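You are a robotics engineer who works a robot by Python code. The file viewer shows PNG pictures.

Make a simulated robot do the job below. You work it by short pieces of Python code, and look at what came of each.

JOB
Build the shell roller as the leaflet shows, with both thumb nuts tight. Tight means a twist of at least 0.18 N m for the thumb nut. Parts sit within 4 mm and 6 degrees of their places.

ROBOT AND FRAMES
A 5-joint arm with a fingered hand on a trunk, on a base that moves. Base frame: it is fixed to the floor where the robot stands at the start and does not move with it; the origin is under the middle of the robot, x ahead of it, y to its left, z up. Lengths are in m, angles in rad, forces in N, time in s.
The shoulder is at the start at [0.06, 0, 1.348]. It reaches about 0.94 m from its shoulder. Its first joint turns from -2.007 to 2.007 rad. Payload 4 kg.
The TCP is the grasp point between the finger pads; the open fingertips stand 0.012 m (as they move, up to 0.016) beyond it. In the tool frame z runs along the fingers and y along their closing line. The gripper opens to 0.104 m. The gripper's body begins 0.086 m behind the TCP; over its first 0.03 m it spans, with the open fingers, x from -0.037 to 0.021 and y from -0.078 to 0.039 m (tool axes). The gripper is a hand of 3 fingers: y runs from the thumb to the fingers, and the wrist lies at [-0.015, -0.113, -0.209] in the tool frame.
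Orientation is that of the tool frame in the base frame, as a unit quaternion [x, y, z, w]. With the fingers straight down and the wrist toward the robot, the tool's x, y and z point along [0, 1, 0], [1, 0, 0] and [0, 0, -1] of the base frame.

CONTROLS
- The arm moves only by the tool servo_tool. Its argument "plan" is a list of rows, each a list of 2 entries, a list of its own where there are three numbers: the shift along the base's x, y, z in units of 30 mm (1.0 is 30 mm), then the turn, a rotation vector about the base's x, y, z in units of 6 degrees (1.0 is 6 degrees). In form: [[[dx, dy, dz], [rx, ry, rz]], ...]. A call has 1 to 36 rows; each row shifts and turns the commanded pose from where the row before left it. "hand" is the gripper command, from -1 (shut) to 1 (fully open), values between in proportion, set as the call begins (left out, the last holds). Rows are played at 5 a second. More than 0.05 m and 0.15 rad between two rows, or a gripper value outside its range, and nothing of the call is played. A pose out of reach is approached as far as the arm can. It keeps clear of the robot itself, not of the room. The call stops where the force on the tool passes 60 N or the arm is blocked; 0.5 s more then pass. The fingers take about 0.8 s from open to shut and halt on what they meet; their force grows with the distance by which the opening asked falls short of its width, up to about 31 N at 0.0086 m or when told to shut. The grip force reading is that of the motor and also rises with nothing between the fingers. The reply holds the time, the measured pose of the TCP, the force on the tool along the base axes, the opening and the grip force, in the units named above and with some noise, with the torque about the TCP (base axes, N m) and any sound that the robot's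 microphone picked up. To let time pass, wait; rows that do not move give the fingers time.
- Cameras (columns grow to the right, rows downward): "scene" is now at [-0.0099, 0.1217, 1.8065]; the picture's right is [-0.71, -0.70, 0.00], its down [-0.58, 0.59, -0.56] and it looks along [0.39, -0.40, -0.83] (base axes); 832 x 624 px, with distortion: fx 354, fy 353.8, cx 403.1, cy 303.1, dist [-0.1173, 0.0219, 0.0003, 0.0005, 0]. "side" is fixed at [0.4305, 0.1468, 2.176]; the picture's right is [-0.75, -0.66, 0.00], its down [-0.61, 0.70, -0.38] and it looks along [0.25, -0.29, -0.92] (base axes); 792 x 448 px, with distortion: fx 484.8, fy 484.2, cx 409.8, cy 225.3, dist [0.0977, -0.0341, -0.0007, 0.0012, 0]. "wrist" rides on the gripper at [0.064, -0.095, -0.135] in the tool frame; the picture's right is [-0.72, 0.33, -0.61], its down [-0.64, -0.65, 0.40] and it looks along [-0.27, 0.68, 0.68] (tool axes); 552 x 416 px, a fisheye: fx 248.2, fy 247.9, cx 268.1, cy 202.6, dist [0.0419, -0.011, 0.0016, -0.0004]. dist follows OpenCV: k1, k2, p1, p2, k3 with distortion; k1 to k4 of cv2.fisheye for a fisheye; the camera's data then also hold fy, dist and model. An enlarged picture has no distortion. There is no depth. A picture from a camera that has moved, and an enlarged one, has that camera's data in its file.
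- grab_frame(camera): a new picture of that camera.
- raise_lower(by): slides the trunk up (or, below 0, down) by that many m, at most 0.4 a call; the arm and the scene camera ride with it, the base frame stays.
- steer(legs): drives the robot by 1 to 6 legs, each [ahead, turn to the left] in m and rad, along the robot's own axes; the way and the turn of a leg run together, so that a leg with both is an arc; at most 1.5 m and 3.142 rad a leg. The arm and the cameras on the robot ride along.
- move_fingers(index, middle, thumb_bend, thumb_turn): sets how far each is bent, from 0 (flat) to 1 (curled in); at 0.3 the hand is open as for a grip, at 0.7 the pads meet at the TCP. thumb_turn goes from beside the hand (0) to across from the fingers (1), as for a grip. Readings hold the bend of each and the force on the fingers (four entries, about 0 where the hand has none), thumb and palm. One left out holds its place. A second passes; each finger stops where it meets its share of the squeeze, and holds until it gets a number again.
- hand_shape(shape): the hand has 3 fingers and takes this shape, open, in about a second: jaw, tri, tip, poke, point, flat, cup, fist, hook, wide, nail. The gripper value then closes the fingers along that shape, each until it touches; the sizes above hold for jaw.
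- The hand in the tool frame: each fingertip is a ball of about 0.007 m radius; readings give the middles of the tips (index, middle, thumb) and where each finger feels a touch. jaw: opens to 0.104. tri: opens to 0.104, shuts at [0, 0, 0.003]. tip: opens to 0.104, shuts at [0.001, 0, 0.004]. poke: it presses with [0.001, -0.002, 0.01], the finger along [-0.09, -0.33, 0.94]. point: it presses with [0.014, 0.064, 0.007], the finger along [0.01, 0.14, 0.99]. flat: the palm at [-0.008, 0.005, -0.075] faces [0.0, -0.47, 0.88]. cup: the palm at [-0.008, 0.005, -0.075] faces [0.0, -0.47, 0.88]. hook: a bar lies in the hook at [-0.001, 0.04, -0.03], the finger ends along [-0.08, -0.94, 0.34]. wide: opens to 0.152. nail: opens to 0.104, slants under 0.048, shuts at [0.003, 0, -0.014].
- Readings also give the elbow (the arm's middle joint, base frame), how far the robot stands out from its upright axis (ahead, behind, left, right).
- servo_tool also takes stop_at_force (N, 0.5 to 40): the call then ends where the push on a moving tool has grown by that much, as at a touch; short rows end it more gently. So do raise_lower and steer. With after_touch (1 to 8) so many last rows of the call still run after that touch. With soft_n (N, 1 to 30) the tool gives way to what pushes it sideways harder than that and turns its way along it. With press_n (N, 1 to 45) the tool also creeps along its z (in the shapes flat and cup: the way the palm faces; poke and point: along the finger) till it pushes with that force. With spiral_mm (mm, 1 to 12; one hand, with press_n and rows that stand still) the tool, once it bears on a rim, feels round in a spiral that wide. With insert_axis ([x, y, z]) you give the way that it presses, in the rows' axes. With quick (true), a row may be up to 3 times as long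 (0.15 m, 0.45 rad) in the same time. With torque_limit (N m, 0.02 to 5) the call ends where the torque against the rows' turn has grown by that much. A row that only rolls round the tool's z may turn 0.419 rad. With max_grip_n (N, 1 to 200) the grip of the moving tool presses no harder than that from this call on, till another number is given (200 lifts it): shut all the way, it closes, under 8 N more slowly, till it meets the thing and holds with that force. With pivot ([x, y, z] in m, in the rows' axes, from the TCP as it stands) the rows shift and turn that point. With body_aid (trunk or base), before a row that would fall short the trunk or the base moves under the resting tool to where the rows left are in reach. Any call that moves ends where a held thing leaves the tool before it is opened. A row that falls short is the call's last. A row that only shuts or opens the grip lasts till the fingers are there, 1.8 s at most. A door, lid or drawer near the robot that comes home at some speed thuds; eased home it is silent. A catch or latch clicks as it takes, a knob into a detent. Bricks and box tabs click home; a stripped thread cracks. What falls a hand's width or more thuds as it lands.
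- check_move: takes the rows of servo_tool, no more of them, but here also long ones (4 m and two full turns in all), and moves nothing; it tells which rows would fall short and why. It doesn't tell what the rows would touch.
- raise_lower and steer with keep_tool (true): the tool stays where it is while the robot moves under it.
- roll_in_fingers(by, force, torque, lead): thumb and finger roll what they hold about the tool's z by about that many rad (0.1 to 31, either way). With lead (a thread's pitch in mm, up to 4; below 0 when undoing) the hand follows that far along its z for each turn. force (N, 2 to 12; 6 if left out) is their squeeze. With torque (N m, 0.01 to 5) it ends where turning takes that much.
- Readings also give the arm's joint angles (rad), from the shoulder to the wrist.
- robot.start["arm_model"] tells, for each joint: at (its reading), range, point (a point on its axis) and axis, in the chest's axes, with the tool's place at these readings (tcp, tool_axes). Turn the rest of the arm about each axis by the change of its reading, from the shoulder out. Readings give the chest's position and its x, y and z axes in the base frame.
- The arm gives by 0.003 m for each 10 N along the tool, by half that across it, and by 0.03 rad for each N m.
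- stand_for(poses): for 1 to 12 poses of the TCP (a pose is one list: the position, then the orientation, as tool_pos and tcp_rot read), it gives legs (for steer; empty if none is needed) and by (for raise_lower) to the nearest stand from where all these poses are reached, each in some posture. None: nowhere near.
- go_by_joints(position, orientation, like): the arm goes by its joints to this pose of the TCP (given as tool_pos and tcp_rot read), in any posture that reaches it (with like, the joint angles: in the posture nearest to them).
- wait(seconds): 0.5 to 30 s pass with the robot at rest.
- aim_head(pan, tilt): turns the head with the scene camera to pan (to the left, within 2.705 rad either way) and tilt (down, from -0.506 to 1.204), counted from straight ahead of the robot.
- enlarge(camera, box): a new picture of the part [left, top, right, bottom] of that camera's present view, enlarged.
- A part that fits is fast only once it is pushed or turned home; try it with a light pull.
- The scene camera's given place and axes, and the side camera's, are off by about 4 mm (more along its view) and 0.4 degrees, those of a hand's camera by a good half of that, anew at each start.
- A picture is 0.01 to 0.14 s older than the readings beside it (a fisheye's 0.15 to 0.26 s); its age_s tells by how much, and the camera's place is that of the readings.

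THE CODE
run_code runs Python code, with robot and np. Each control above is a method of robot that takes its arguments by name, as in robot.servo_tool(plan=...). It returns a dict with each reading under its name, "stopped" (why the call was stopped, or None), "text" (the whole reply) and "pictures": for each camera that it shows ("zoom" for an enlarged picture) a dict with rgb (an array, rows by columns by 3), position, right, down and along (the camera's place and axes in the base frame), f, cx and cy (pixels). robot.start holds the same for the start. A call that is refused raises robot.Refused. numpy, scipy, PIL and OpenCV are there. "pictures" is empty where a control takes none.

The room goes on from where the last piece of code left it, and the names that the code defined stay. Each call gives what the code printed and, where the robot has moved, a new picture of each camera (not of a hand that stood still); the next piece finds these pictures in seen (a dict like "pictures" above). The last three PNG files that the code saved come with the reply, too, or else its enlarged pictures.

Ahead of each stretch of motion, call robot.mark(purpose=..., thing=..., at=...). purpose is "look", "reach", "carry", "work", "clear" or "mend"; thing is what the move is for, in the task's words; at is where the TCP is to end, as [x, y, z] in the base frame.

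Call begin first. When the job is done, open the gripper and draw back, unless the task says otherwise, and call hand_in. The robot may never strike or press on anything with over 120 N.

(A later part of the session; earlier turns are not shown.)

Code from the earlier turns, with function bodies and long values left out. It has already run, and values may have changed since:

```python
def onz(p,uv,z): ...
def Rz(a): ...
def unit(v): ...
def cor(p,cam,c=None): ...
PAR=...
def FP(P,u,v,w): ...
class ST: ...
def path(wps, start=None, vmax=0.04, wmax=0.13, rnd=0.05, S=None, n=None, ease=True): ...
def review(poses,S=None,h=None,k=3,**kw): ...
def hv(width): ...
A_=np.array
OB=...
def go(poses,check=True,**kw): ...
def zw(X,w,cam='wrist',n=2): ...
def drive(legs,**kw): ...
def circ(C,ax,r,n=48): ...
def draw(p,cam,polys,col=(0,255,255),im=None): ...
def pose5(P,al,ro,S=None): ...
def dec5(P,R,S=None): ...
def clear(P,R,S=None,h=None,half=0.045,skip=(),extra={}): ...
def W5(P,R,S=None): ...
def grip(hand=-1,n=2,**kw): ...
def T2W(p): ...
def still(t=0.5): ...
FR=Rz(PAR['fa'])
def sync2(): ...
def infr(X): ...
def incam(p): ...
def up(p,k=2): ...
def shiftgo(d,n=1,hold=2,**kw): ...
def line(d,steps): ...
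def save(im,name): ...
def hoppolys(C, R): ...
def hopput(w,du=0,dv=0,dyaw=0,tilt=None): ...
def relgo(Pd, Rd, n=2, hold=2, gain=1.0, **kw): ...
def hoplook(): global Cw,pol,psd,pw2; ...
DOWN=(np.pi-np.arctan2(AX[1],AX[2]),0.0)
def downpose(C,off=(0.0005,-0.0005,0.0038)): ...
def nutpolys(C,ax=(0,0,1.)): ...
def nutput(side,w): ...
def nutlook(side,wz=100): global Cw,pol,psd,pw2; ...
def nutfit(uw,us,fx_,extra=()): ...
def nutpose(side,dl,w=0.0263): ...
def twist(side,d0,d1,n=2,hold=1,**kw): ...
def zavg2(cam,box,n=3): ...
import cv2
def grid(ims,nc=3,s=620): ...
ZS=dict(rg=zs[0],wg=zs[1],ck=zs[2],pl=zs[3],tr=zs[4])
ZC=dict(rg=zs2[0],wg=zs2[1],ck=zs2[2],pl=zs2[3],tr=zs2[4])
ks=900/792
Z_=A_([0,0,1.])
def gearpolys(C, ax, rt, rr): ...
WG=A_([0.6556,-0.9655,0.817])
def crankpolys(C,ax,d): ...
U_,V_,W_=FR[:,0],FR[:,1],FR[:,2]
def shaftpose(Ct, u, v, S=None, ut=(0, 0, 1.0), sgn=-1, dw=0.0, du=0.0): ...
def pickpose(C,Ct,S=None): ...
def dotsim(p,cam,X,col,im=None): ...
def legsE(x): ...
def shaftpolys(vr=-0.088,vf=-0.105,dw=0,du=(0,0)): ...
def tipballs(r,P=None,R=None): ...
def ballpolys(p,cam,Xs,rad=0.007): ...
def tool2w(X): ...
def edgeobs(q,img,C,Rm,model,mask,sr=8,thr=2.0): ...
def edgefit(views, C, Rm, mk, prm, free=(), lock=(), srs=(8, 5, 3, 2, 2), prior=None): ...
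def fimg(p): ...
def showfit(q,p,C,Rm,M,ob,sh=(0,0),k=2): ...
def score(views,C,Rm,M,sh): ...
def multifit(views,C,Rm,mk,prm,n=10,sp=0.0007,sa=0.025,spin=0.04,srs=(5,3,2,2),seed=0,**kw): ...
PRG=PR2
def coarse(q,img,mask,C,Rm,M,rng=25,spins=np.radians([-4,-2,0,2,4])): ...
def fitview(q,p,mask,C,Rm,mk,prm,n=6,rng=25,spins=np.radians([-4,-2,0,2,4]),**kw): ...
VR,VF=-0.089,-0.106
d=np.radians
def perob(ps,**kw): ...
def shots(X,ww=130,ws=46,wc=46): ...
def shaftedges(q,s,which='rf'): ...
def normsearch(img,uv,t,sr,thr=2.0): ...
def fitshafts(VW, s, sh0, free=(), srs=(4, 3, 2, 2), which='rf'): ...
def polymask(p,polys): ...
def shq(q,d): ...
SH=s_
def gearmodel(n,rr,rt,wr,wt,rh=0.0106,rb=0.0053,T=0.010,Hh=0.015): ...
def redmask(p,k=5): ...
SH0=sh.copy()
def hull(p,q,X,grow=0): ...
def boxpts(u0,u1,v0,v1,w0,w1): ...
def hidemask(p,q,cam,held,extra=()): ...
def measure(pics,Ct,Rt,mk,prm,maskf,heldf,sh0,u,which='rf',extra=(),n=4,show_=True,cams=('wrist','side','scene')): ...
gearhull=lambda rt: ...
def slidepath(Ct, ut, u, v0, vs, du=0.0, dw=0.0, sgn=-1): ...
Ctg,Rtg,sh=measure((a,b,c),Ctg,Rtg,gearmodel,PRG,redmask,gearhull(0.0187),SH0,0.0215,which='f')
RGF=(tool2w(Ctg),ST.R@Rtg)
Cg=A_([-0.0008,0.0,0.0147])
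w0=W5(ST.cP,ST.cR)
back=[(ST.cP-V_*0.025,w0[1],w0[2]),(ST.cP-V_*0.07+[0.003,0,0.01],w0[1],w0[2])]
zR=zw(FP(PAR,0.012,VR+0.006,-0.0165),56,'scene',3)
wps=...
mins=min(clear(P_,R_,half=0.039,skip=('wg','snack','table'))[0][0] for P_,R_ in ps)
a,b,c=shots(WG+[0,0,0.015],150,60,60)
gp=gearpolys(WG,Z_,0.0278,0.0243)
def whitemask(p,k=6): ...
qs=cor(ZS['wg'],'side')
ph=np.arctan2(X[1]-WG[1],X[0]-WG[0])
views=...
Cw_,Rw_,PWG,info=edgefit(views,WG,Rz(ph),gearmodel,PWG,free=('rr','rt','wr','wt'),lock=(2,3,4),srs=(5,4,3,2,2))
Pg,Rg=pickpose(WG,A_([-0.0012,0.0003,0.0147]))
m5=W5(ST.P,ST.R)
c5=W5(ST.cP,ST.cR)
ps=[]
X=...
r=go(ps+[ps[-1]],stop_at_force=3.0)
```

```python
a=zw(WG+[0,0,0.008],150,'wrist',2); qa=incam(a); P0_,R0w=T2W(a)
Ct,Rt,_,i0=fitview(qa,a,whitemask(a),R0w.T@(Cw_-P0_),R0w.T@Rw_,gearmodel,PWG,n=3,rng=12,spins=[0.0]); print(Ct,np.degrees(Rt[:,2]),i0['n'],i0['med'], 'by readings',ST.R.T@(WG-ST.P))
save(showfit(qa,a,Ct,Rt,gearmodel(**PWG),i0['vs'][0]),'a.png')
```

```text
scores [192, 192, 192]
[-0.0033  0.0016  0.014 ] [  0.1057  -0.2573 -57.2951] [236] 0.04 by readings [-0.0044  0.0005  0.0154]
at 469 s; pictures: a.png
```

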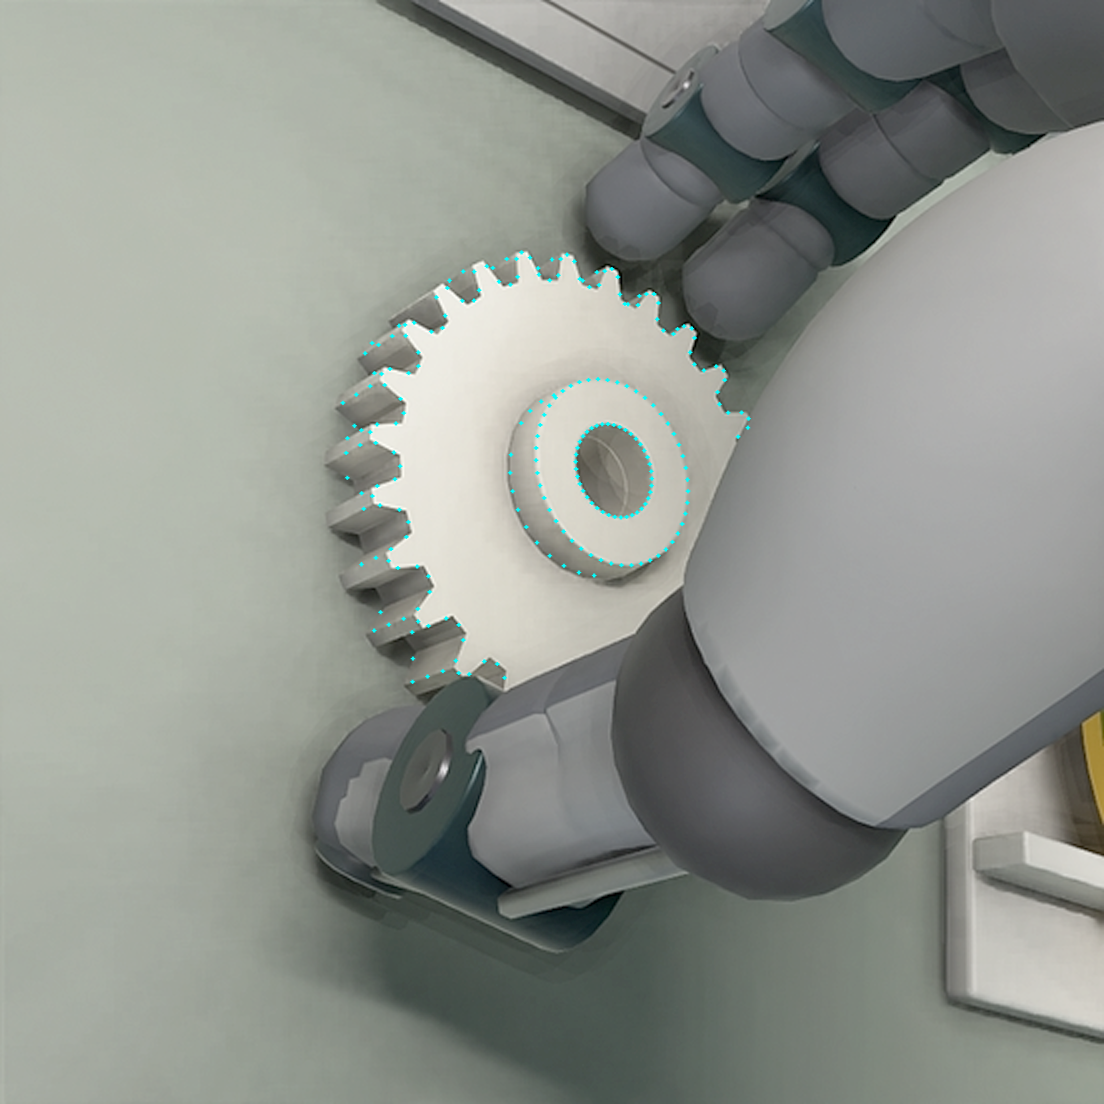

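```python
r=shiftgo([-0.0003,-0.0006,-0.0005],1,2,hand=-1,max_grip_n=15); r=still(); print(r.get('touch'),r['finger forces'],r['fingertips'],r['wrist_force'])
ok=r.get('touch') and all(t is not None for t in r['touch']) and r['finger forces'][4]>6
if ok:
    robot.mark(purpose='carry',thing='big white gear',at=[float(x) for x in FP(PAR,-0.0215,-0.085,-0.0165)])
    r=go(line(None,[[0,0,0.004],[0,0,0.008],[-0.001,0.001,0.012],[-0.001,0.002,0.012],[0,0,0]])); r=still(); print(r.get('touch'),r['finger forces'],r['fingertips'])
a=zw(tool2w([0,0,0.006]),150,'wrist',2); qa=incam(a)
Ct1,Rt1,_,i1=fitview(qa,a,whitemask(a),Ct,Rt,gearmodel,PWG,n=5,rng=20); print(Ct1,np.degrees(Rt1[:,2]),i1['n'],i1['med'])
save(showfit(qa,a,Ct1,Rt1,gearmodel(**PWG),i1['vs'][0]),'a.png')
```

```text
t 470.3 stop None P [ 0.6562 -0.962   0.8322] dP mm [ 0.2 -1.1  0.8] dR deg [ 0.02  0.01 -0.07] F [1.7, -0.7, 2.4] T [0.01, -0.08, 0.01] w 0.0452 gf 5.4 ff [2.8, 1.7, 0.0, 0.0, 1.9, 0.0]
{'mean force': [0.94, -0.18, 2.48], 'touch': [[0.0077, 0.0286, 0.0098], [-0.0075, 0.0252, 0.0086], [0.0011, -0.0264, 0.0035]], "joints allow a turn about the tool's z of": [0.0, 0.0], 'stops so far': 1}
[[0.0061, 0.0244, 0.0051], [-0.0084, 0.0237, 0.0035], [0.0015, -0.0238, 0.0041]] [10.0, 4.4, 0.1, 0.1, 14.3, 0.1] [[0.006, 0.0282, 0.0044], [-0.0109, 0.0267, 0.0044], [0.0001, -0.0291, 0.0024]] [1.0, -0.1, 3.4]
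t 472.0 stop None P [ 0.6542 -0.9589  0.8688] dP mm [ 0.2 -1.   1.4] dR deg [ 0.08  0.33 -0.23] F [-0.3, -0.1, 0.1] T [0.0, 0.01, 0.0] w 0.042 gf 14.8 ff [9.6, 4.3, 0.0, 0.0, 14.5, 0.0]
{'touch': [[0.0064, 0.0251, 0.0042], [-0.0098, 0.0224, 0.0043], [0.0005, -0.025, 0.0031]], "joints allow a turn about the tool's z of": [0.0, 0.0], 'stops so far': 1}
[[0.006, 0.0238, 0.0036], [-0.0096, 0.0222, 0.0046], [0.0006, -0.0259, 0.003]] [9.5, 4.5, 0.1, 0.0, 14.5, 0.0] [[0.006, 0.0282, 0.0044], [-0.0124, 0.0275, 0.0043], [-0.0005, -0.0301, 0.0027]]
scores [172, 171, 170, 169, 116]
[-0.0023  0.002   0.0139] [ -0.3561  -0.1019 -57.2946] [216] 0.22
at 473 s; pictures: scene, wrist, side, a.png
```

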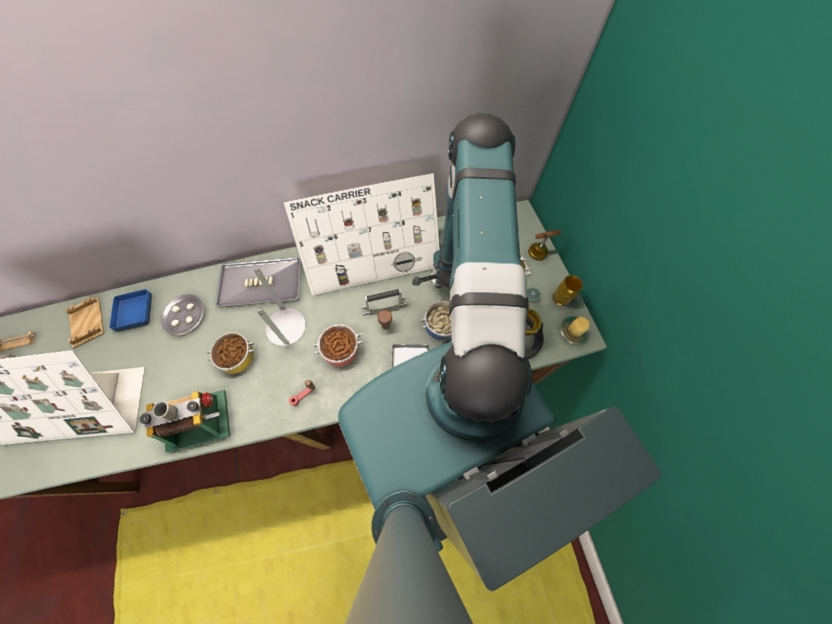

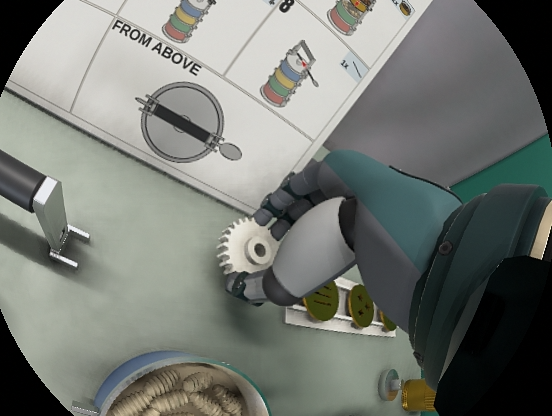

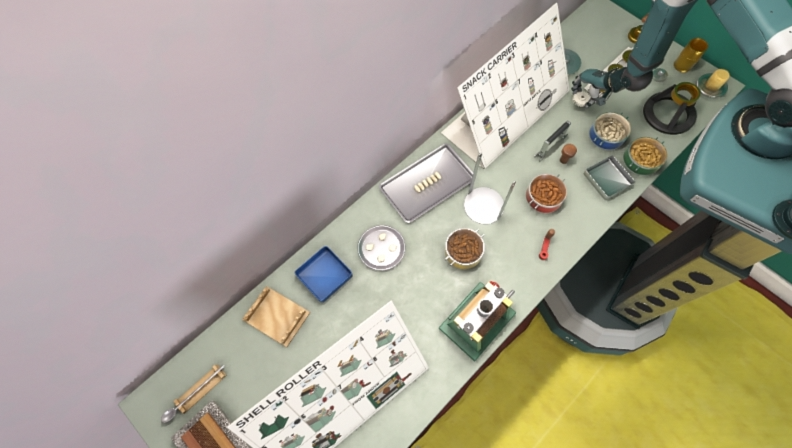

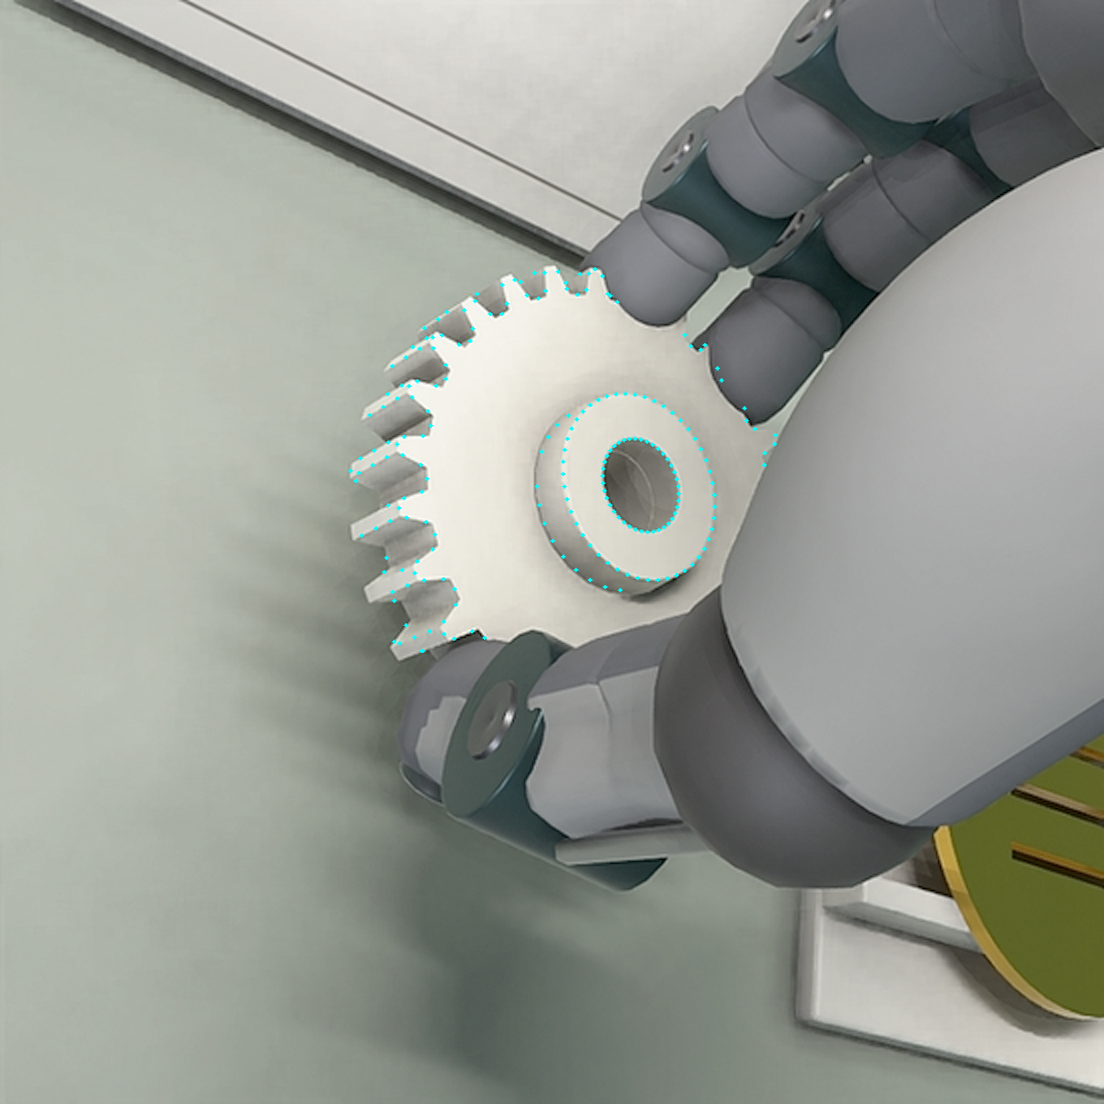

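```python
OB.pop('wg',None)
Ctw=A_([-0.0024,0.0012,0.0128]); utw=unit(-Rt1[:,2]+A_([0,0,1.]))
Ph,Rh,psi=shaftpose(Ctw,SH['uf'],SH['vf']-0.007,ut=utw); print(Ph,np.degrees(psi),np.degrees(dec5(Ph,Rh)))
Pf,Rf,psi=shaftpose(Ctw,SH['uf'],-0.0712,ut=utw); print(Pf,np.degrees(psi),np.degrees(dec5(Pf,Rf)),clear(Pf,Rf,half=0.03)[:6])
Pb,Rb,_=shaftpose(Ctw,SH['uf'],SH['vf']-0.055,ut=utw,dw=0.008,du=0.004)
wps=[(ST.P+[-0.006,0.012,0.06],DOWN[0],0.0),(A_([0.635,-0.86,0.975]),DOWN[0],0.0),(A_([0.58,-0.64,0.975]),d(140),d(35)),(A_([0.485,-0.48,0.965]),d(131),d(100)),W5(Pb,Rb),W5(Ph,Rh)]
ps=path(wps); review(ps,half=0.032,k=1); perob(ps,half=0.032)
def heldclear(ps,Xt):
    m={}
    for i,(P_,R_) in enumerate(ps):
        X=P_+Xt@R_.T
        for k,O in OB.items():
            dd=np.sqrt(((X[:,None,:]-O[None,::2,:])**2).sum(2).min())
            if k not in m or dd<m[k][0]: m[k]=(round(float(dd),3),i)
    print('held',sorted([(v[0],k,v[1]) for k,v in m.items()])[:7])
heldclear(ps,circ(Ctw,Z_,0.028,12))
def mesh(Rw):  # tooth phase at the line of centres, in pitches
    e=FR.T@Rw[:,0]; aw=np.arctan2(e[2],e[0])/(2*np.pi/26); e=FR.T@RGF[1][:,0]; ar=-(np.arctan2(e[2],e[0])-np.pi)/(2*np.pi/17)
    return ((aw-ar)%1)
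print('phase (0.5 = meshed)',mesh(Rf@Rt1))
```

```text
[ 0.439  -0.3053  0.9157] -61.16342277260952 [ 67.9451 121.7089 145.0861  -0.    ]
[ 0.4406 -0.2651  0.9156] -63.72194248792751 [ 69.4648 122.5508 147.9392   0.    ] [(0.003, 'caps', 'thumb'), (0.003, 'frame', 'f1t'), (0.005, 'rgear', 'f1t'), (0.016, 'shafts', 'f1t'), (0.019, 'nuts', 'thumb'), (0.028, 'table', 'f2')]
25 rows; clear [(0.021, 'shafts', 'f1t', 24)]
 q min [-1.07  0.86  1.88 -1.32  0.    0.3 ] max [ 0.48  1.41  2.48 -0.75  2.53  0.47]
[(0.021, 'shafts', 'f1t', 24), (0.028, 'table', 'f2', 24), (0.03, 'pots', 'thumb', 0), (0.03, 'rgear', 'f1t', 24), (0.031, 'snack', 'f1', 0), (0.042, 'crankh', 'f2', 20), (0.043, 'caps', 'thumb', 24), (0.043, 'frame', 'f1t', 24), (0.049, 'nuts', 'thumb', 24), (0.057, 'handle', 'f2t', 8)]
held [(0.023, 'shafts', 24), (0.025, 'rgear', 24), (0.04, 'caps', 24), (0.041, 'nuts', 24), (0.043, 'frame', 24), (0.044, 'pots', 0), (0.051, 'snack', 0)]
phase (0.5 = meshed) 0.9344105012637911
at 473 s; pictures: none, as the robot has not moved
```

```python
b=zw(FP(PAR,0.012,-0.08,-0.0165),56,'side',3); c=zw(FP(PAR,0.012,-0.08,-0.0165),56,'scene',3)
vw=[(shq(cor(b,'side'),SH0[1]),fimg(b),redmask(b),2),(shq(cor(c,'scene'),SH0[2]),fimg(c),redmask(c),2)]
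Cj,Rj,_,ij=multifit(vw,RGF[0],RGF[1],gearmodel,PRG,n=6,sp=0.0004,sa=0.005,spin=0.05,srs=(5,3,2,2)); print(infr(Cj),np.degrees(FR.T@-Rj[:,2]),ij['n'],ij['med'],ij['sh'], 'spin change deg',np.degrees(np.arctan2((RGF[1].T@Rj)[1,0],(RGF[1].T@Rj)[0,0])))
RGF=(Cj,Rj)
hd=A_([np.cos(ST.h),np.sin(ST.h),0])
for dx in [-0.04,-0.03,0,0.015,0.02,0.025,0.03,0.035]:
    S2=ST.S+dx*hd; P_,R_,psi=shaftpose(Ctw,SH['uf'],-0.0712,S=S2,ut=utw); P2,R2_,_=shaftpose(Ctw,SH['uf'],-0.082,S=S2,ut=utw); print(dx,round(np.degrees(psi),1),round(mesh(R_@Rt1),2),round(mesh(R2_@Rt1),2),np.degrees(dec5(P_,R_,S2)).round(0))
def outline(C,Rm,p):
    o=[]
    for i in range(int(p['n'])):
        for x,y in[(p['rr'],-p['wr']),(p['rt'],-p['wt']),(p['rt'],p['wt']),(p['rr'],p['wr'])]: o.append(infr(C+Rm@Rz(2*np.pi*i/p['n'])@[x,y,0]))
    return A_(o)[:,[0,2]]
im=np.full((500,1400,3),255,np.uint8)
for k,dx in enumerate([0,0.026]):
    P_,R_,psi=shaftpose(Ctw,SH['uf'],-0.0712,S=ST.S+dx*hd,ut=utw)
    for o,col in[(outline(*RGF,PRG),(255,0,0)),(outline(P_+R_@Ctw,R_@Rt1,PWG),(0,0,0))]: cv2.polylines(im,[np.c_[o[:,0]*7000+380+700*k,-(o[:,1]+0.0165)*7000+250].astype(np.int32)],True,col,1,cv2.LINE_AA)
save(im,'a.png')
```

```text
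scores [260, 260, 260, 222, 147, 120]
[ 0.0212 -0.0717 -0.0156] [ 0.1373 57.2955  0.0965] [74, 270] 0.17 [[-1.2, -0.4], [0.7, 0.8]] spin change deg 0.32971266918844244
-0.04 -57.2 0.42 0.48 [ 66. 120. 141.   0.]
-0.03 -58.9 0.3 0.35 [ 67. 121. 143.  -0.]
0 -63.8 0.94 0.99 [ 70. 123. 148.   0.]
0.015 -66.2 0.77 0.81 [ 71. 123. 151.   0.]
0.02 -67.0 0.71 0.75 [ 72. 124. 152.  -0.]
0.025 -67.8 0.65 0.69 [ 72. 124. 153.  -0.]
0.03 -68.6 0.6 0.63 [ 73. 124. 154.  -0.]
0.035 -69.4 0.54 0.58 [ 73. 124. 155.   0.]
at 473 s; pictures: a.png
```

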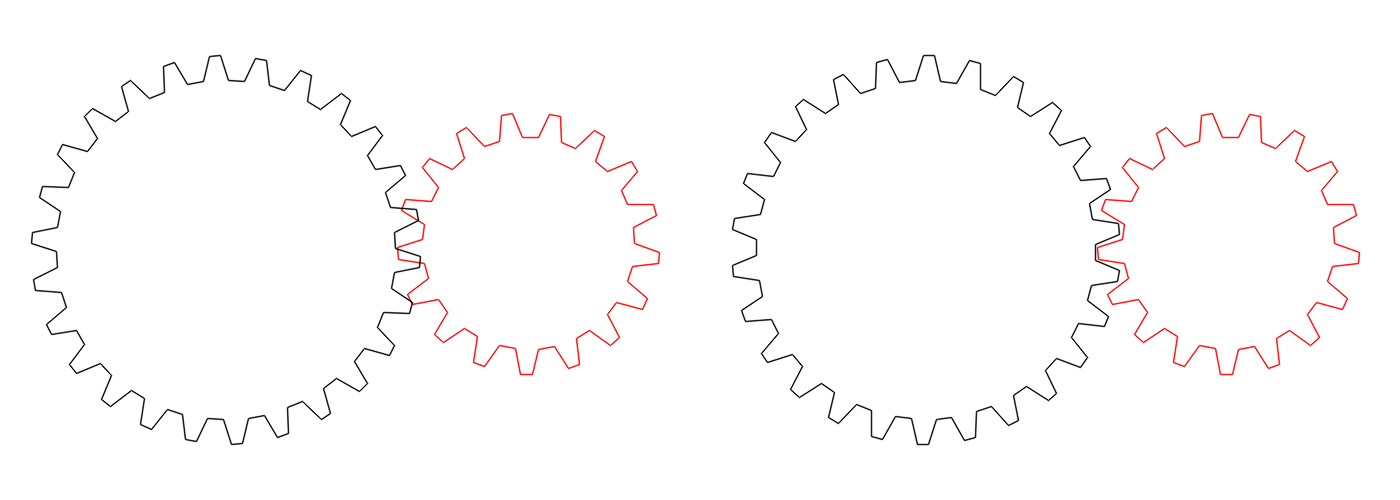

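```python
for dx in [-0.047,0.04]:
    S2=ST.S+dx*hd; P_,R_,psi=shaftpose(Ctw,SH['uf'],-0.0712,S=S2,ut=utw)
    for tp in [A_(ST.r['fingertips'][0]),A_(ST.r['fingertips'][0])+[0,0.006,0]]:
        f=infr(P_+R_@tp); print(dx,round(mesh(R_@Rt1),2),'index to red axis %.4f'%np.hypot(f[0]-0.0215,f[2]+0.0165))
    print(clear(P_,R_,S2,half=0.03)[:6])
DX=-0.046; S2=ST.S+DX*hd
Ph,Rh,psi=shaftpose(Ctw,SH['uf'],SH['vf']-0.010,S=S2,ut=utw); Pf,Rf,_=shaftpose(Ctw,SH['uf'],-0.0712,S=S2,ut=utw)
Pb,Rb,_=shaftpose(Ctw,SH['uf'],SH['vf']-0.055,S=S2,ut=utw,dw=0.008)
wps=[(ST.P+[-0.006,0.012,0.06],DOWN[0],0.0),(A_([0.635,-0.86,0.975]),DOWN[0],0.0),(A_([0.58,-0.64,0.975]),d(140),d(35)),(A_([0.50,-0.48,0.965]),d(130),d(95)),W5(Pb-DX*hd,Rb),W5(Ph-DX*hd,Rh)]
ps=path(wps); review(ps,half=0.032,k=1); perob(ps,half=0.032); heldclear(ps,circ(Ctw,Z_,0.028,12))
```

```text
-0.047 0.51 index to red axis 0.0278
-0.047 0.51 index to red axis 0.0290
[(0.001, 'rgear', 'f1t'), (0.003, 'caps', 'thumb'), (0.003, 'frame', 'f1t'), (0.014, 'shafts', 'f1t'), (0.023, 'nuts', 'thumb'), (0.031, 'table', 'f2')]
0.04 0.48 index to red axis 0.0347
0.04 0.48 index to red axis 0.0373
[(0.003, 'caps', 'thumb'), (0.003, 'frame', 'f1t'), (0.008, 'rgear', 'f1t'), (0.016, 'nuts', 'thumb'), (0.016, 'shafts', 'f1t'), (0.026, 'table', 'f2')]
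25 rows; clear [(0.026, 'shafts', 'thumb', 24)]
 q min [-0.98  0.86  1.8  -1.33  0.    0.3 ] max [ 0.49  1.44  2.48 -0.75  2.37  0.49]
[(0.026, 'shafts', 'thumb', 24), (0.028, 'pots', 'f1', 23), (0.028, 'rgear', 'f1t', 24), (0.031, 'snack', 'f1', 0), (0.032, 'table', 'f2', 24), (0.036, 'nuts', 'thumb', 24), (0.037, 'caps', 'thumb', 24), (0.039, 'frame', 'f1t', 24), (0.044, 'rods', 'f1', 17), (0.051, 'crankh', 'neck', 21)]
held [(0.014, 'shafts', 24), (0.026, 'rgear', 24), (0.036, 'caps', 24), (0.037, 'nuts', 24), (0.039, 'frame', 24), (0.044, 'pots', 0), (0.051, 'snack', 0)]
at 473 s; pictures: none, as the robot has not moved
```

```python
robot.mark(purpose='carry',thing='big white gear',at=[float(x) for x in Pf])
r=go(ps+[ps[-1]]); print(r.get('touch'),r['finger forces'],r['fingertips'])
a=zw(tool2w([0,0,0.006]),150,'wrist',2); qa=incam(a)
Ct2,Rt2,_,i1=fitview(qa,a,whitemask(a),Ct1,Rt1,gearmodel,PWG,n=5,rng=20); print(Ct2,np.degrees(Rt2[:,2]),i1['n'],i1['med'],'spin',np.degrees(np.arctan2((Rt1.T@Rt2)[1,0],(Rt1.T@Rt2)[0,0])))
save(showfit(qa,a,Ct2,Rt2,gearmodel(**PWG),i1['vs'][0]),'a.png')
for dx in [-0.05,-0.045,-0.04]:
    P_,R_,psi=shaftpose(Ctw,SH['uf'],-0.076,S=ST.S+dx*hd,ut=-Rt2[:,2]); print(dx,round(np.degrees(psi),1),round(mesh(R_@Rt2),2))
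```

```text
t 478.8 stop None P [ 0.4847 -0.3042  0.916 ] dP mm [ 0.5 -1.5  0.1] dR deg [ 0.    0.03 -0.03] F [-0.3, 0.0, -0.4] T [0.0, -0.01, 0.01] w 0.0401 gf 14.9 ff [9.6, 4.8, 0.0, 0.0, 13.9, 0.0]
{'touch': [[0.0062, 0.0236, 0.0047], [-0.009, 0.0223, 0.0043], [0.0015, -0.0255, 0.0026]], "joints allow a turn about the tool's z of": [0.0, 0.0], 'stops so far': 1}
[[0.0062, 0.0236, 0.0047], [-0.009, 0.0223, 0.0043], [0.0015, -0.0255, 0.0026]] [9.6, 4.8, 0.0, 0.0, 13.9, 0.0] [[0.006, 0.0282, 0.0044], [-0.0109, 0.0278, 0.0049], [-0.0005, -0.0301, 0.0027]]
scores [119, 117, 117, 115, 70]
[-0.0019  0.0016  0.0138] [ -0.0264   0.7258 -57.2912] [170] 0.21 spin -0.24053477922359703
-0.05 -56.5 0.45
-0.045 -57.3 0.39
-0.04 -58.2 0.33
at 479 s; pictures: scene, wrist, side, a.png
```

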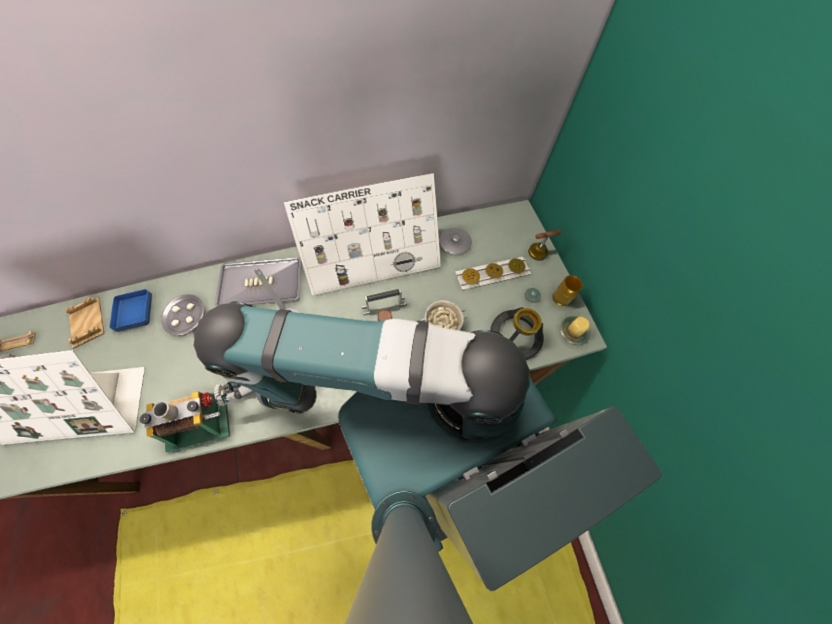

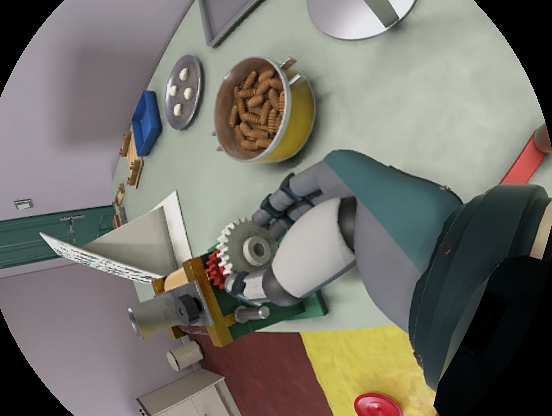

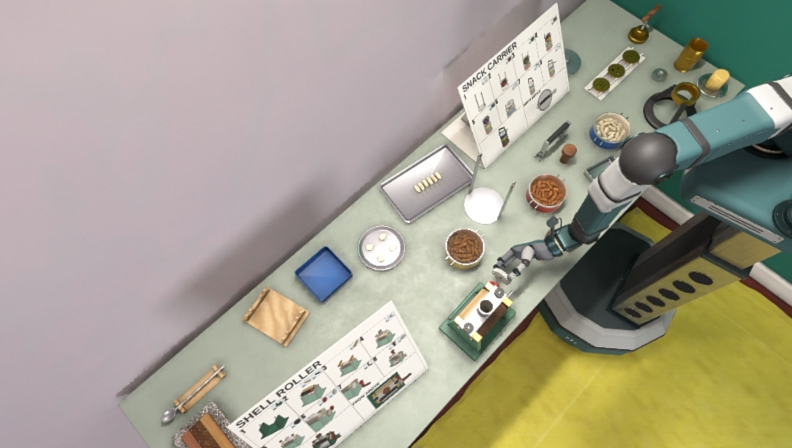

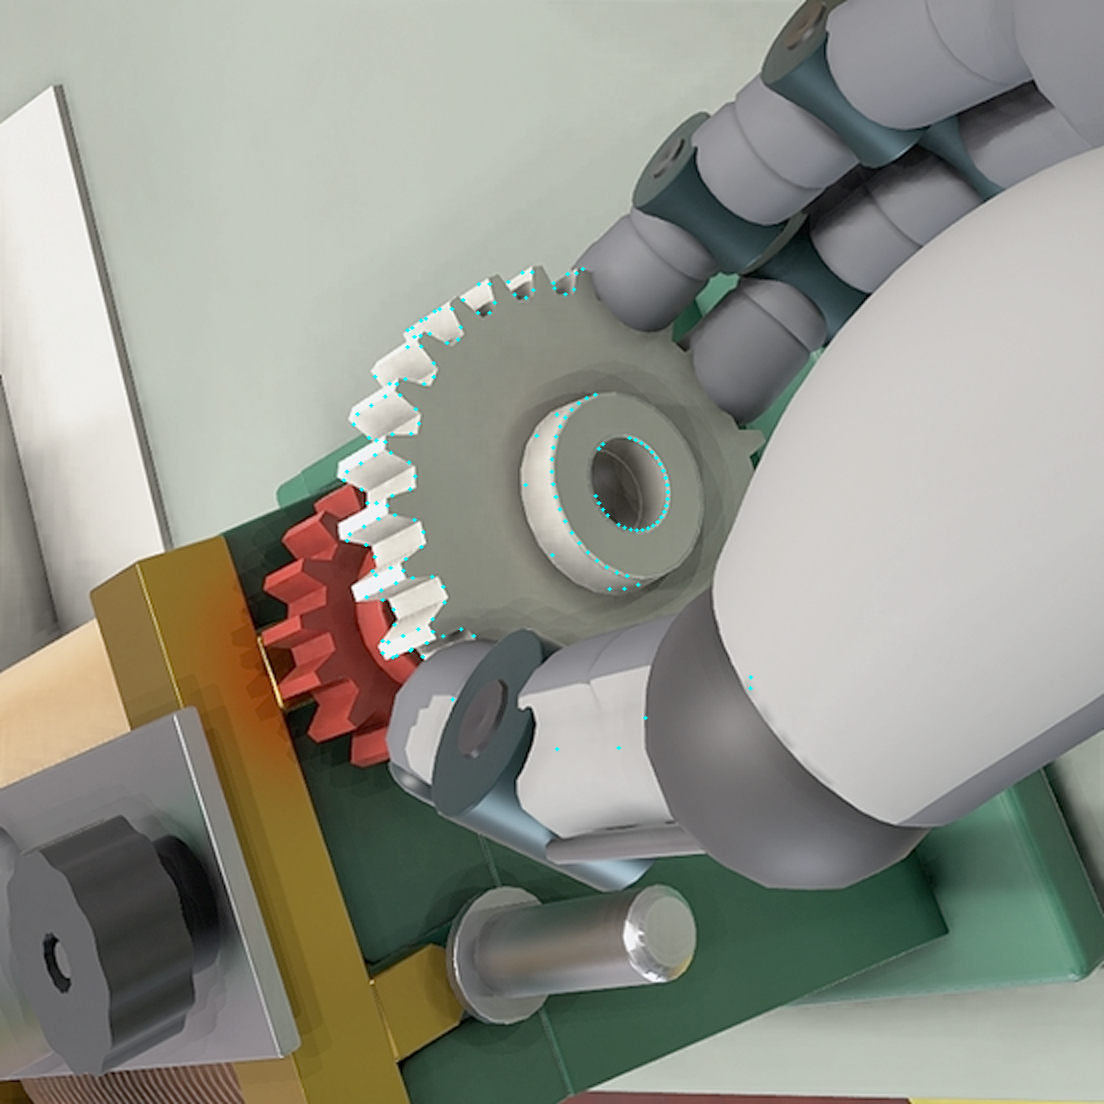

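```python
print(infr(tool2w(Ct2)))
r=drive([[-0.05,0.0]]); r=still(); sync2()
Ctw=Ct2+A_([-0.0002,-0.0006,-0.001]); Rtw=Rt2; print(infr(tool2w(Ctw)))
a,b,c=shots(FP(PAR,-0.012,-0.10,-0.0165),170,64,64)
def whitemask2(p,k=6):
    a=p['rgb'].astype(int); m=((a[...,0]>=a[...,1]-7)&(a[...,1]>=a[...,2]+5)&(a[...,0]<1.15*a[...,1])&(a[...,1]<1.35*a[...,2])|(a.min(2)>215)).astype(np.uint8); m=cv2.morphologyEx(m,cv2.MORPH_OPEN,np.ones((2,2),np.uint8)); return cv2.dilate(m,np.ones((k,k),np.uint8))
def hidemask(p,q,cam,held,extra=()):
    m=hull(p,q,held,3)
    th=A_(ST.r['fingertips'][2]); X=np.vstack([circ(tool2w(x),q['along'],r_,12) for x,r_ in[(th,0.010),(th+[0,-0.008,-0.015],0.010),(A_([0,th[1]-0.012,-0.04]),0.012)]]); m|=hull(p,q,X,1)
    if cam=='side': m|=hull(p,q,boxpts(-0.0205,0.0205,-0.0728,0,0.012,0.0155),2)|hull(p,q,boxpts(-0.04,0.04,-0.069,-0.05,0,0.012),2)|hull(p,q,circ(FP(PAR,0,-0.061,0.031),Z_,0.0135),2)
    for X in extra: m|=hull(p,q,X,2)
    return m
save(grid([up(a)['rgb'],up(b)['rgb'][:,345:1239],up(c)['rgb'][:,205:1459]],3,660),'b.png')
Ctw,Rtw,sh=measure((a,b,c),Ctw,Rtw,gearmodel,PWG,whitemask2,gearhull(0.0278),SH0,-0.0215,which='f',extra=[OB['rgear']]); print(Ctw,np.degrees(-Rtw[:,2]))
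```

```text
[ 0.0246 -0.1077 -0.0164]
t 480.3 stop None P [ 0.4349 -0.3102  0.9173] dP mm [0. 0. 0.] dR deg [0. 0. 0.] F [-0.2, -0.7, -0.4] T [-0.01, -0.02, 0.03] w 0.0408 gf 15.0 ff [9.8, 5.9, 0.1, 0.1, 14.3, 0.0]
{'touch': [[0.0049, 0.0236, 0.0043], [-0.0087, 0.0233, 0.0039], [0.0012, -0.0253, 0.0026]], 'stops so far': 1}
base [ 0.1247 -0.8261  0.121 ] chest [ 0.1285 -0.8288  1.3489] head 6.79 deg S [ 0.1881 -0.8217  1.347 ] q [-0.977  1.447  0.     1.791  0.    -1.169  2.37 ]
[-0.0258 -0.1159 -0.0129]
scores [180, 180, 179]
scores [347, 337, 333, 282]
shifts [[-2.4, -3.7], [2.0, -1.0], [2.1, 1.6]] med 0.04 [6, 32, 42] | wrist only [-0.0267 -0.1145 -0.0126]
offset du,dw mm [-5.08  4.02] v -0.1149 tilt u,w deg [-0.4   0.66] [255, 172, 221] 0.3 [[-1.3, -0.6], [0.1, -0.2], [-0.0, 0.9]]
[-0.0029 -0.      0.0138] [ 0.0296 -1.0143 57.2868]
at 481 s; pictures: scene, wrist, side, b.png, a.png
```

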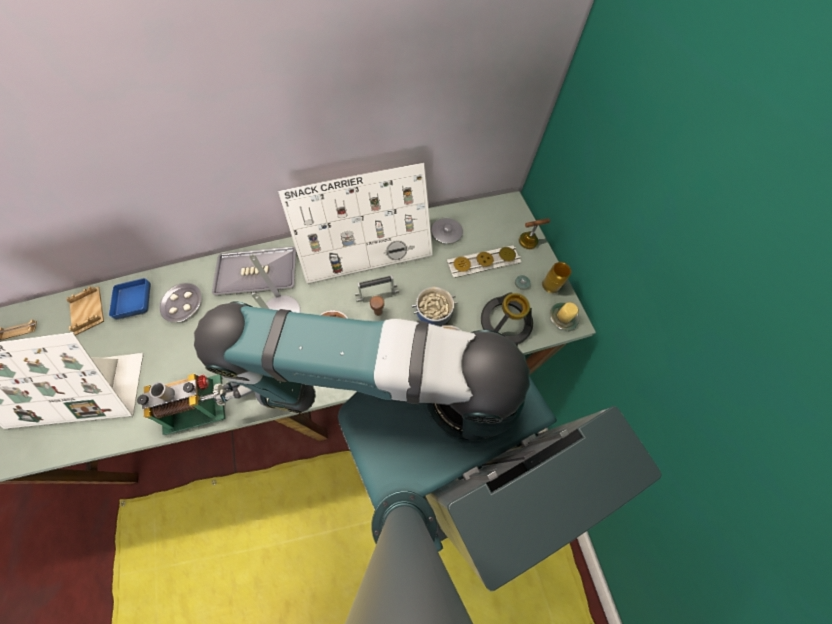

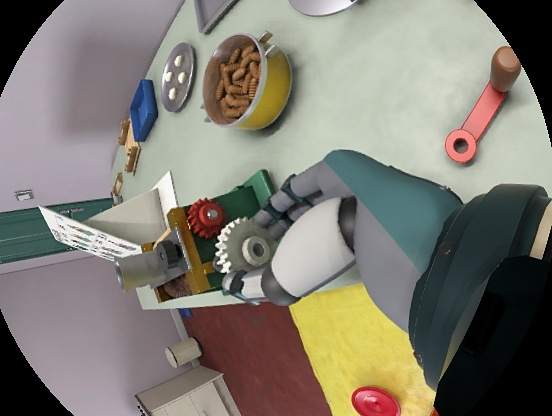

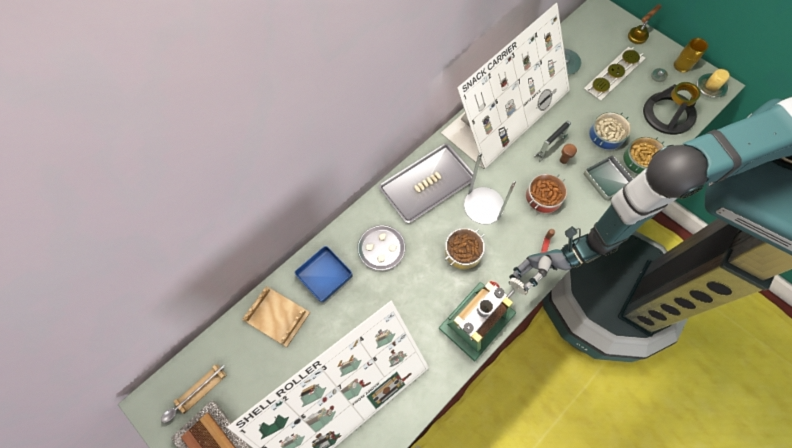

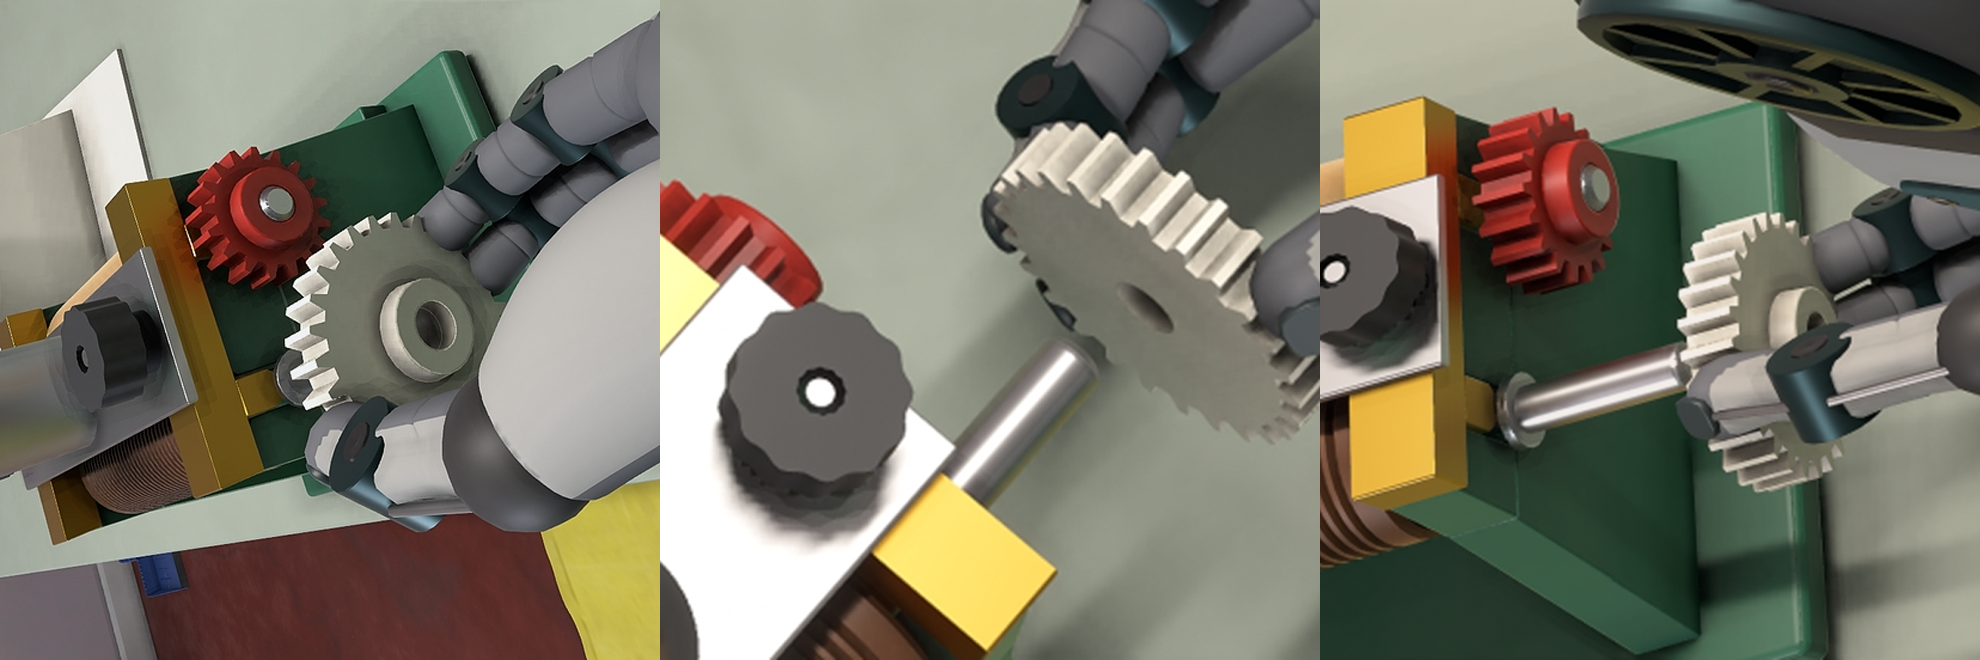

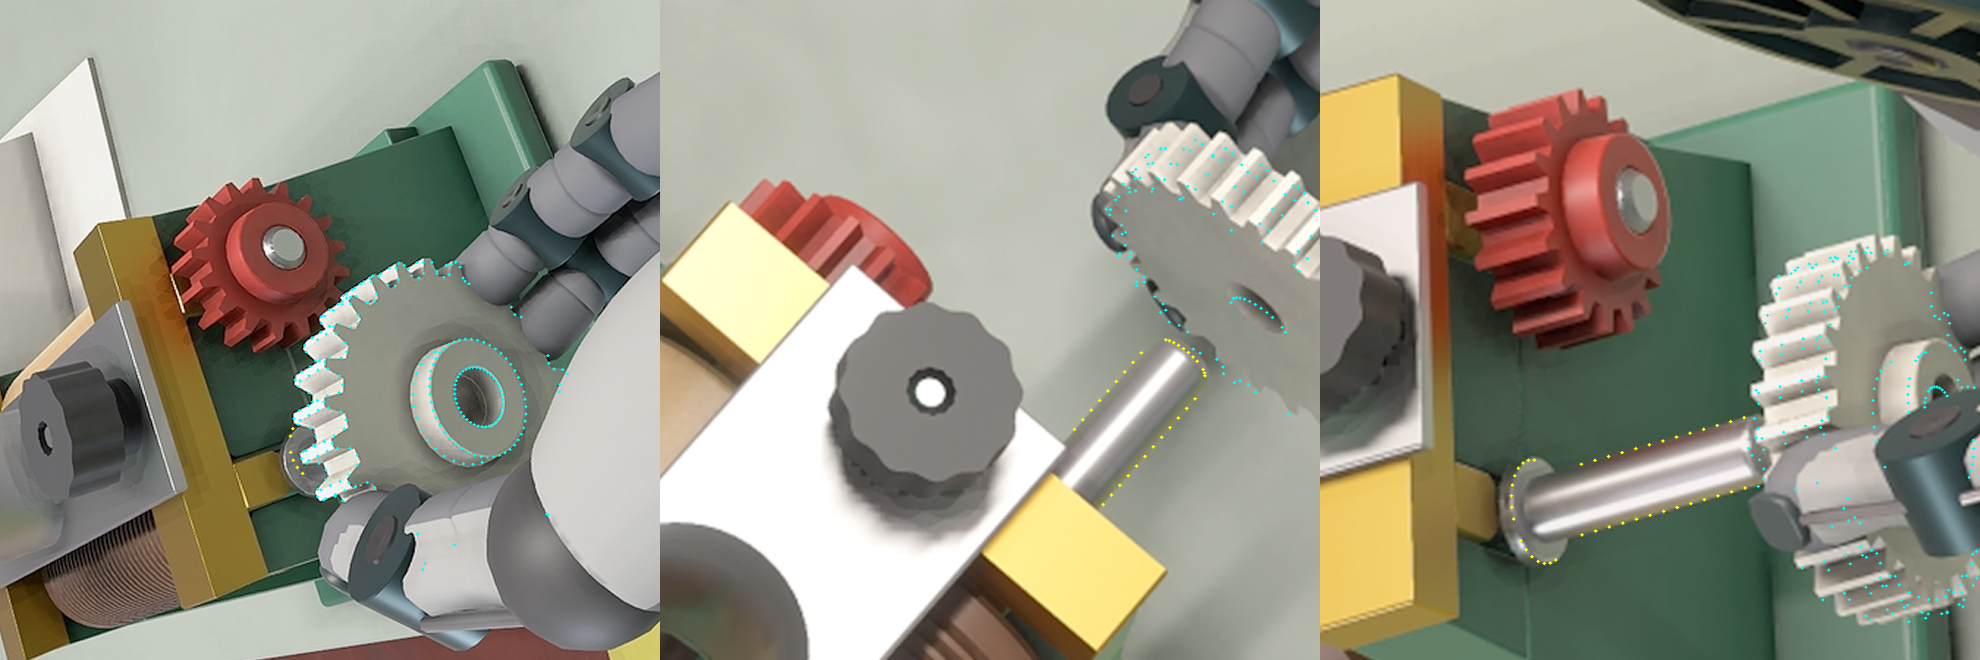

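```python
RGF=(FP(PAR,0.0215,-0.0716,-0.0165),RGF[1])
def anchorshift(q,p,sh0):
    o=edgefit([(shq(q,sh0),fimg(p),redmask(p),50)],RGF[0],RGF[1],gearmodel,PRG,lock=(0,1,2,3,4,5),srs=(5,4,3,2,2)); return A_(sh0)+A_(o[3]['sh'][0]),o[3]['n'],o[3]['med']
print([anchorshift(cor(p,cm),p,s0) for p,cm,s0 in zip((a,b,c),('wrist','side','scene'),sh)])
utw=-Rtw[:,2]
Pd,Rd,psi=shaftpose(Ctw,SH['uf'],SH['vf']-0.0035,ut=utw,dw=SH['wf']+0.0165); print(Pd-ST.P,np.degrees(psi),'mesh',mesh(shaftpose(Ctw,SH['uf'],-0.076,ut=utw)[1]@Rtw))
r=relgo(Pd,Rd,n=3,hold=1); r=still(); print(ST.P-Pd,r.get('touch'),r['finger forces'])
a,b,c=shots(FP(PAR,-0.008,-0.097,-0.0165),170,66,64)
print([anchorshift(cor(p,cm),p,s0) for p,cm,s0 in zip((a,b,c),('wrist','side','scene'),sh)])
Ctw,Rtw,sh=measure((a,b,c),Ctw,Rtw,gearmodel,PWG,whitemask2,gearhull(0.0278),sh,-0.0215,which='f',extra=[OB['rgear']]); print(Ctw,np.degrees(-Rtw[:,2]))
```

```text
[(array([-0.7807, -5.8282]), [168], 0.57), (array([ 3.6941, -2.622 ]), [75], 0.25), (array([-0.6021,  2.3992]), [266], 0.24)]
[ 0.0053  0.0068 -0.0039] -53.00921689762681 mesh 0.2649406613351388
t 482.7 stop None P [ 0.4407 -0.3031  0.9132] dP mm [-2.4 -0.6  0.8] dR deg [ 0.1  -0.13  0.2 ] F [0.6, -0.4, -0.4] T [0.0, 0.01, 0.03] w 0.0398 gf 15.0 ff [9.7, 6.6, 0.1, 0.0, 14.8, 0.1]
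{'touch': [[0.0044, 0.0227, 0.0045], [-0.0089, 0.0228, 0.0037], [0.0, -0.0247, 0.0037]], "joints allow a turn about the tool's z of": [0.0, 0.0], 'stops so far': 1}
[ 0.0012 -0.0004 -0.0023] [[0.0045, 0.0233, 0.0038], [-0.0086, 0.0229, 0.004], [-0.0004, -0.0256, 0.0032]] [9.7, 6.5, 0.0, 0.0, 14.8, 0.0]
[(array([-5.0807,  0.5718]), [287], 0.24), (array([ 3.7941, -2.622 ]), [74], 0.23), (array([-0.2021,  2.0992]), [268], 0.24)]
scores [184, 184, 183]
scores [427, 419, 419, 418]
shifts [[-4.1, -0.5], [-36.3, 43.7], [2.3, 1.4]] med 0.04 [11, 17, 39] | wrist only [-0.0195 -0.1091 -0.0195]
offset du,dw mm [ 2.61 -3.1 ] v -0.1090 tilt u,w deg [ 1.59 -0.2 ] [254, 74, 284] 0.24 [[-0.4, 0.3], [-0.2, -0.1], [0.4, 0.1]]
[-0.0024  0.0014  0.0131] [ 1.0155  0.073  57.2867]
at 483 s; pictures: scene, wrist, side, a.png
```

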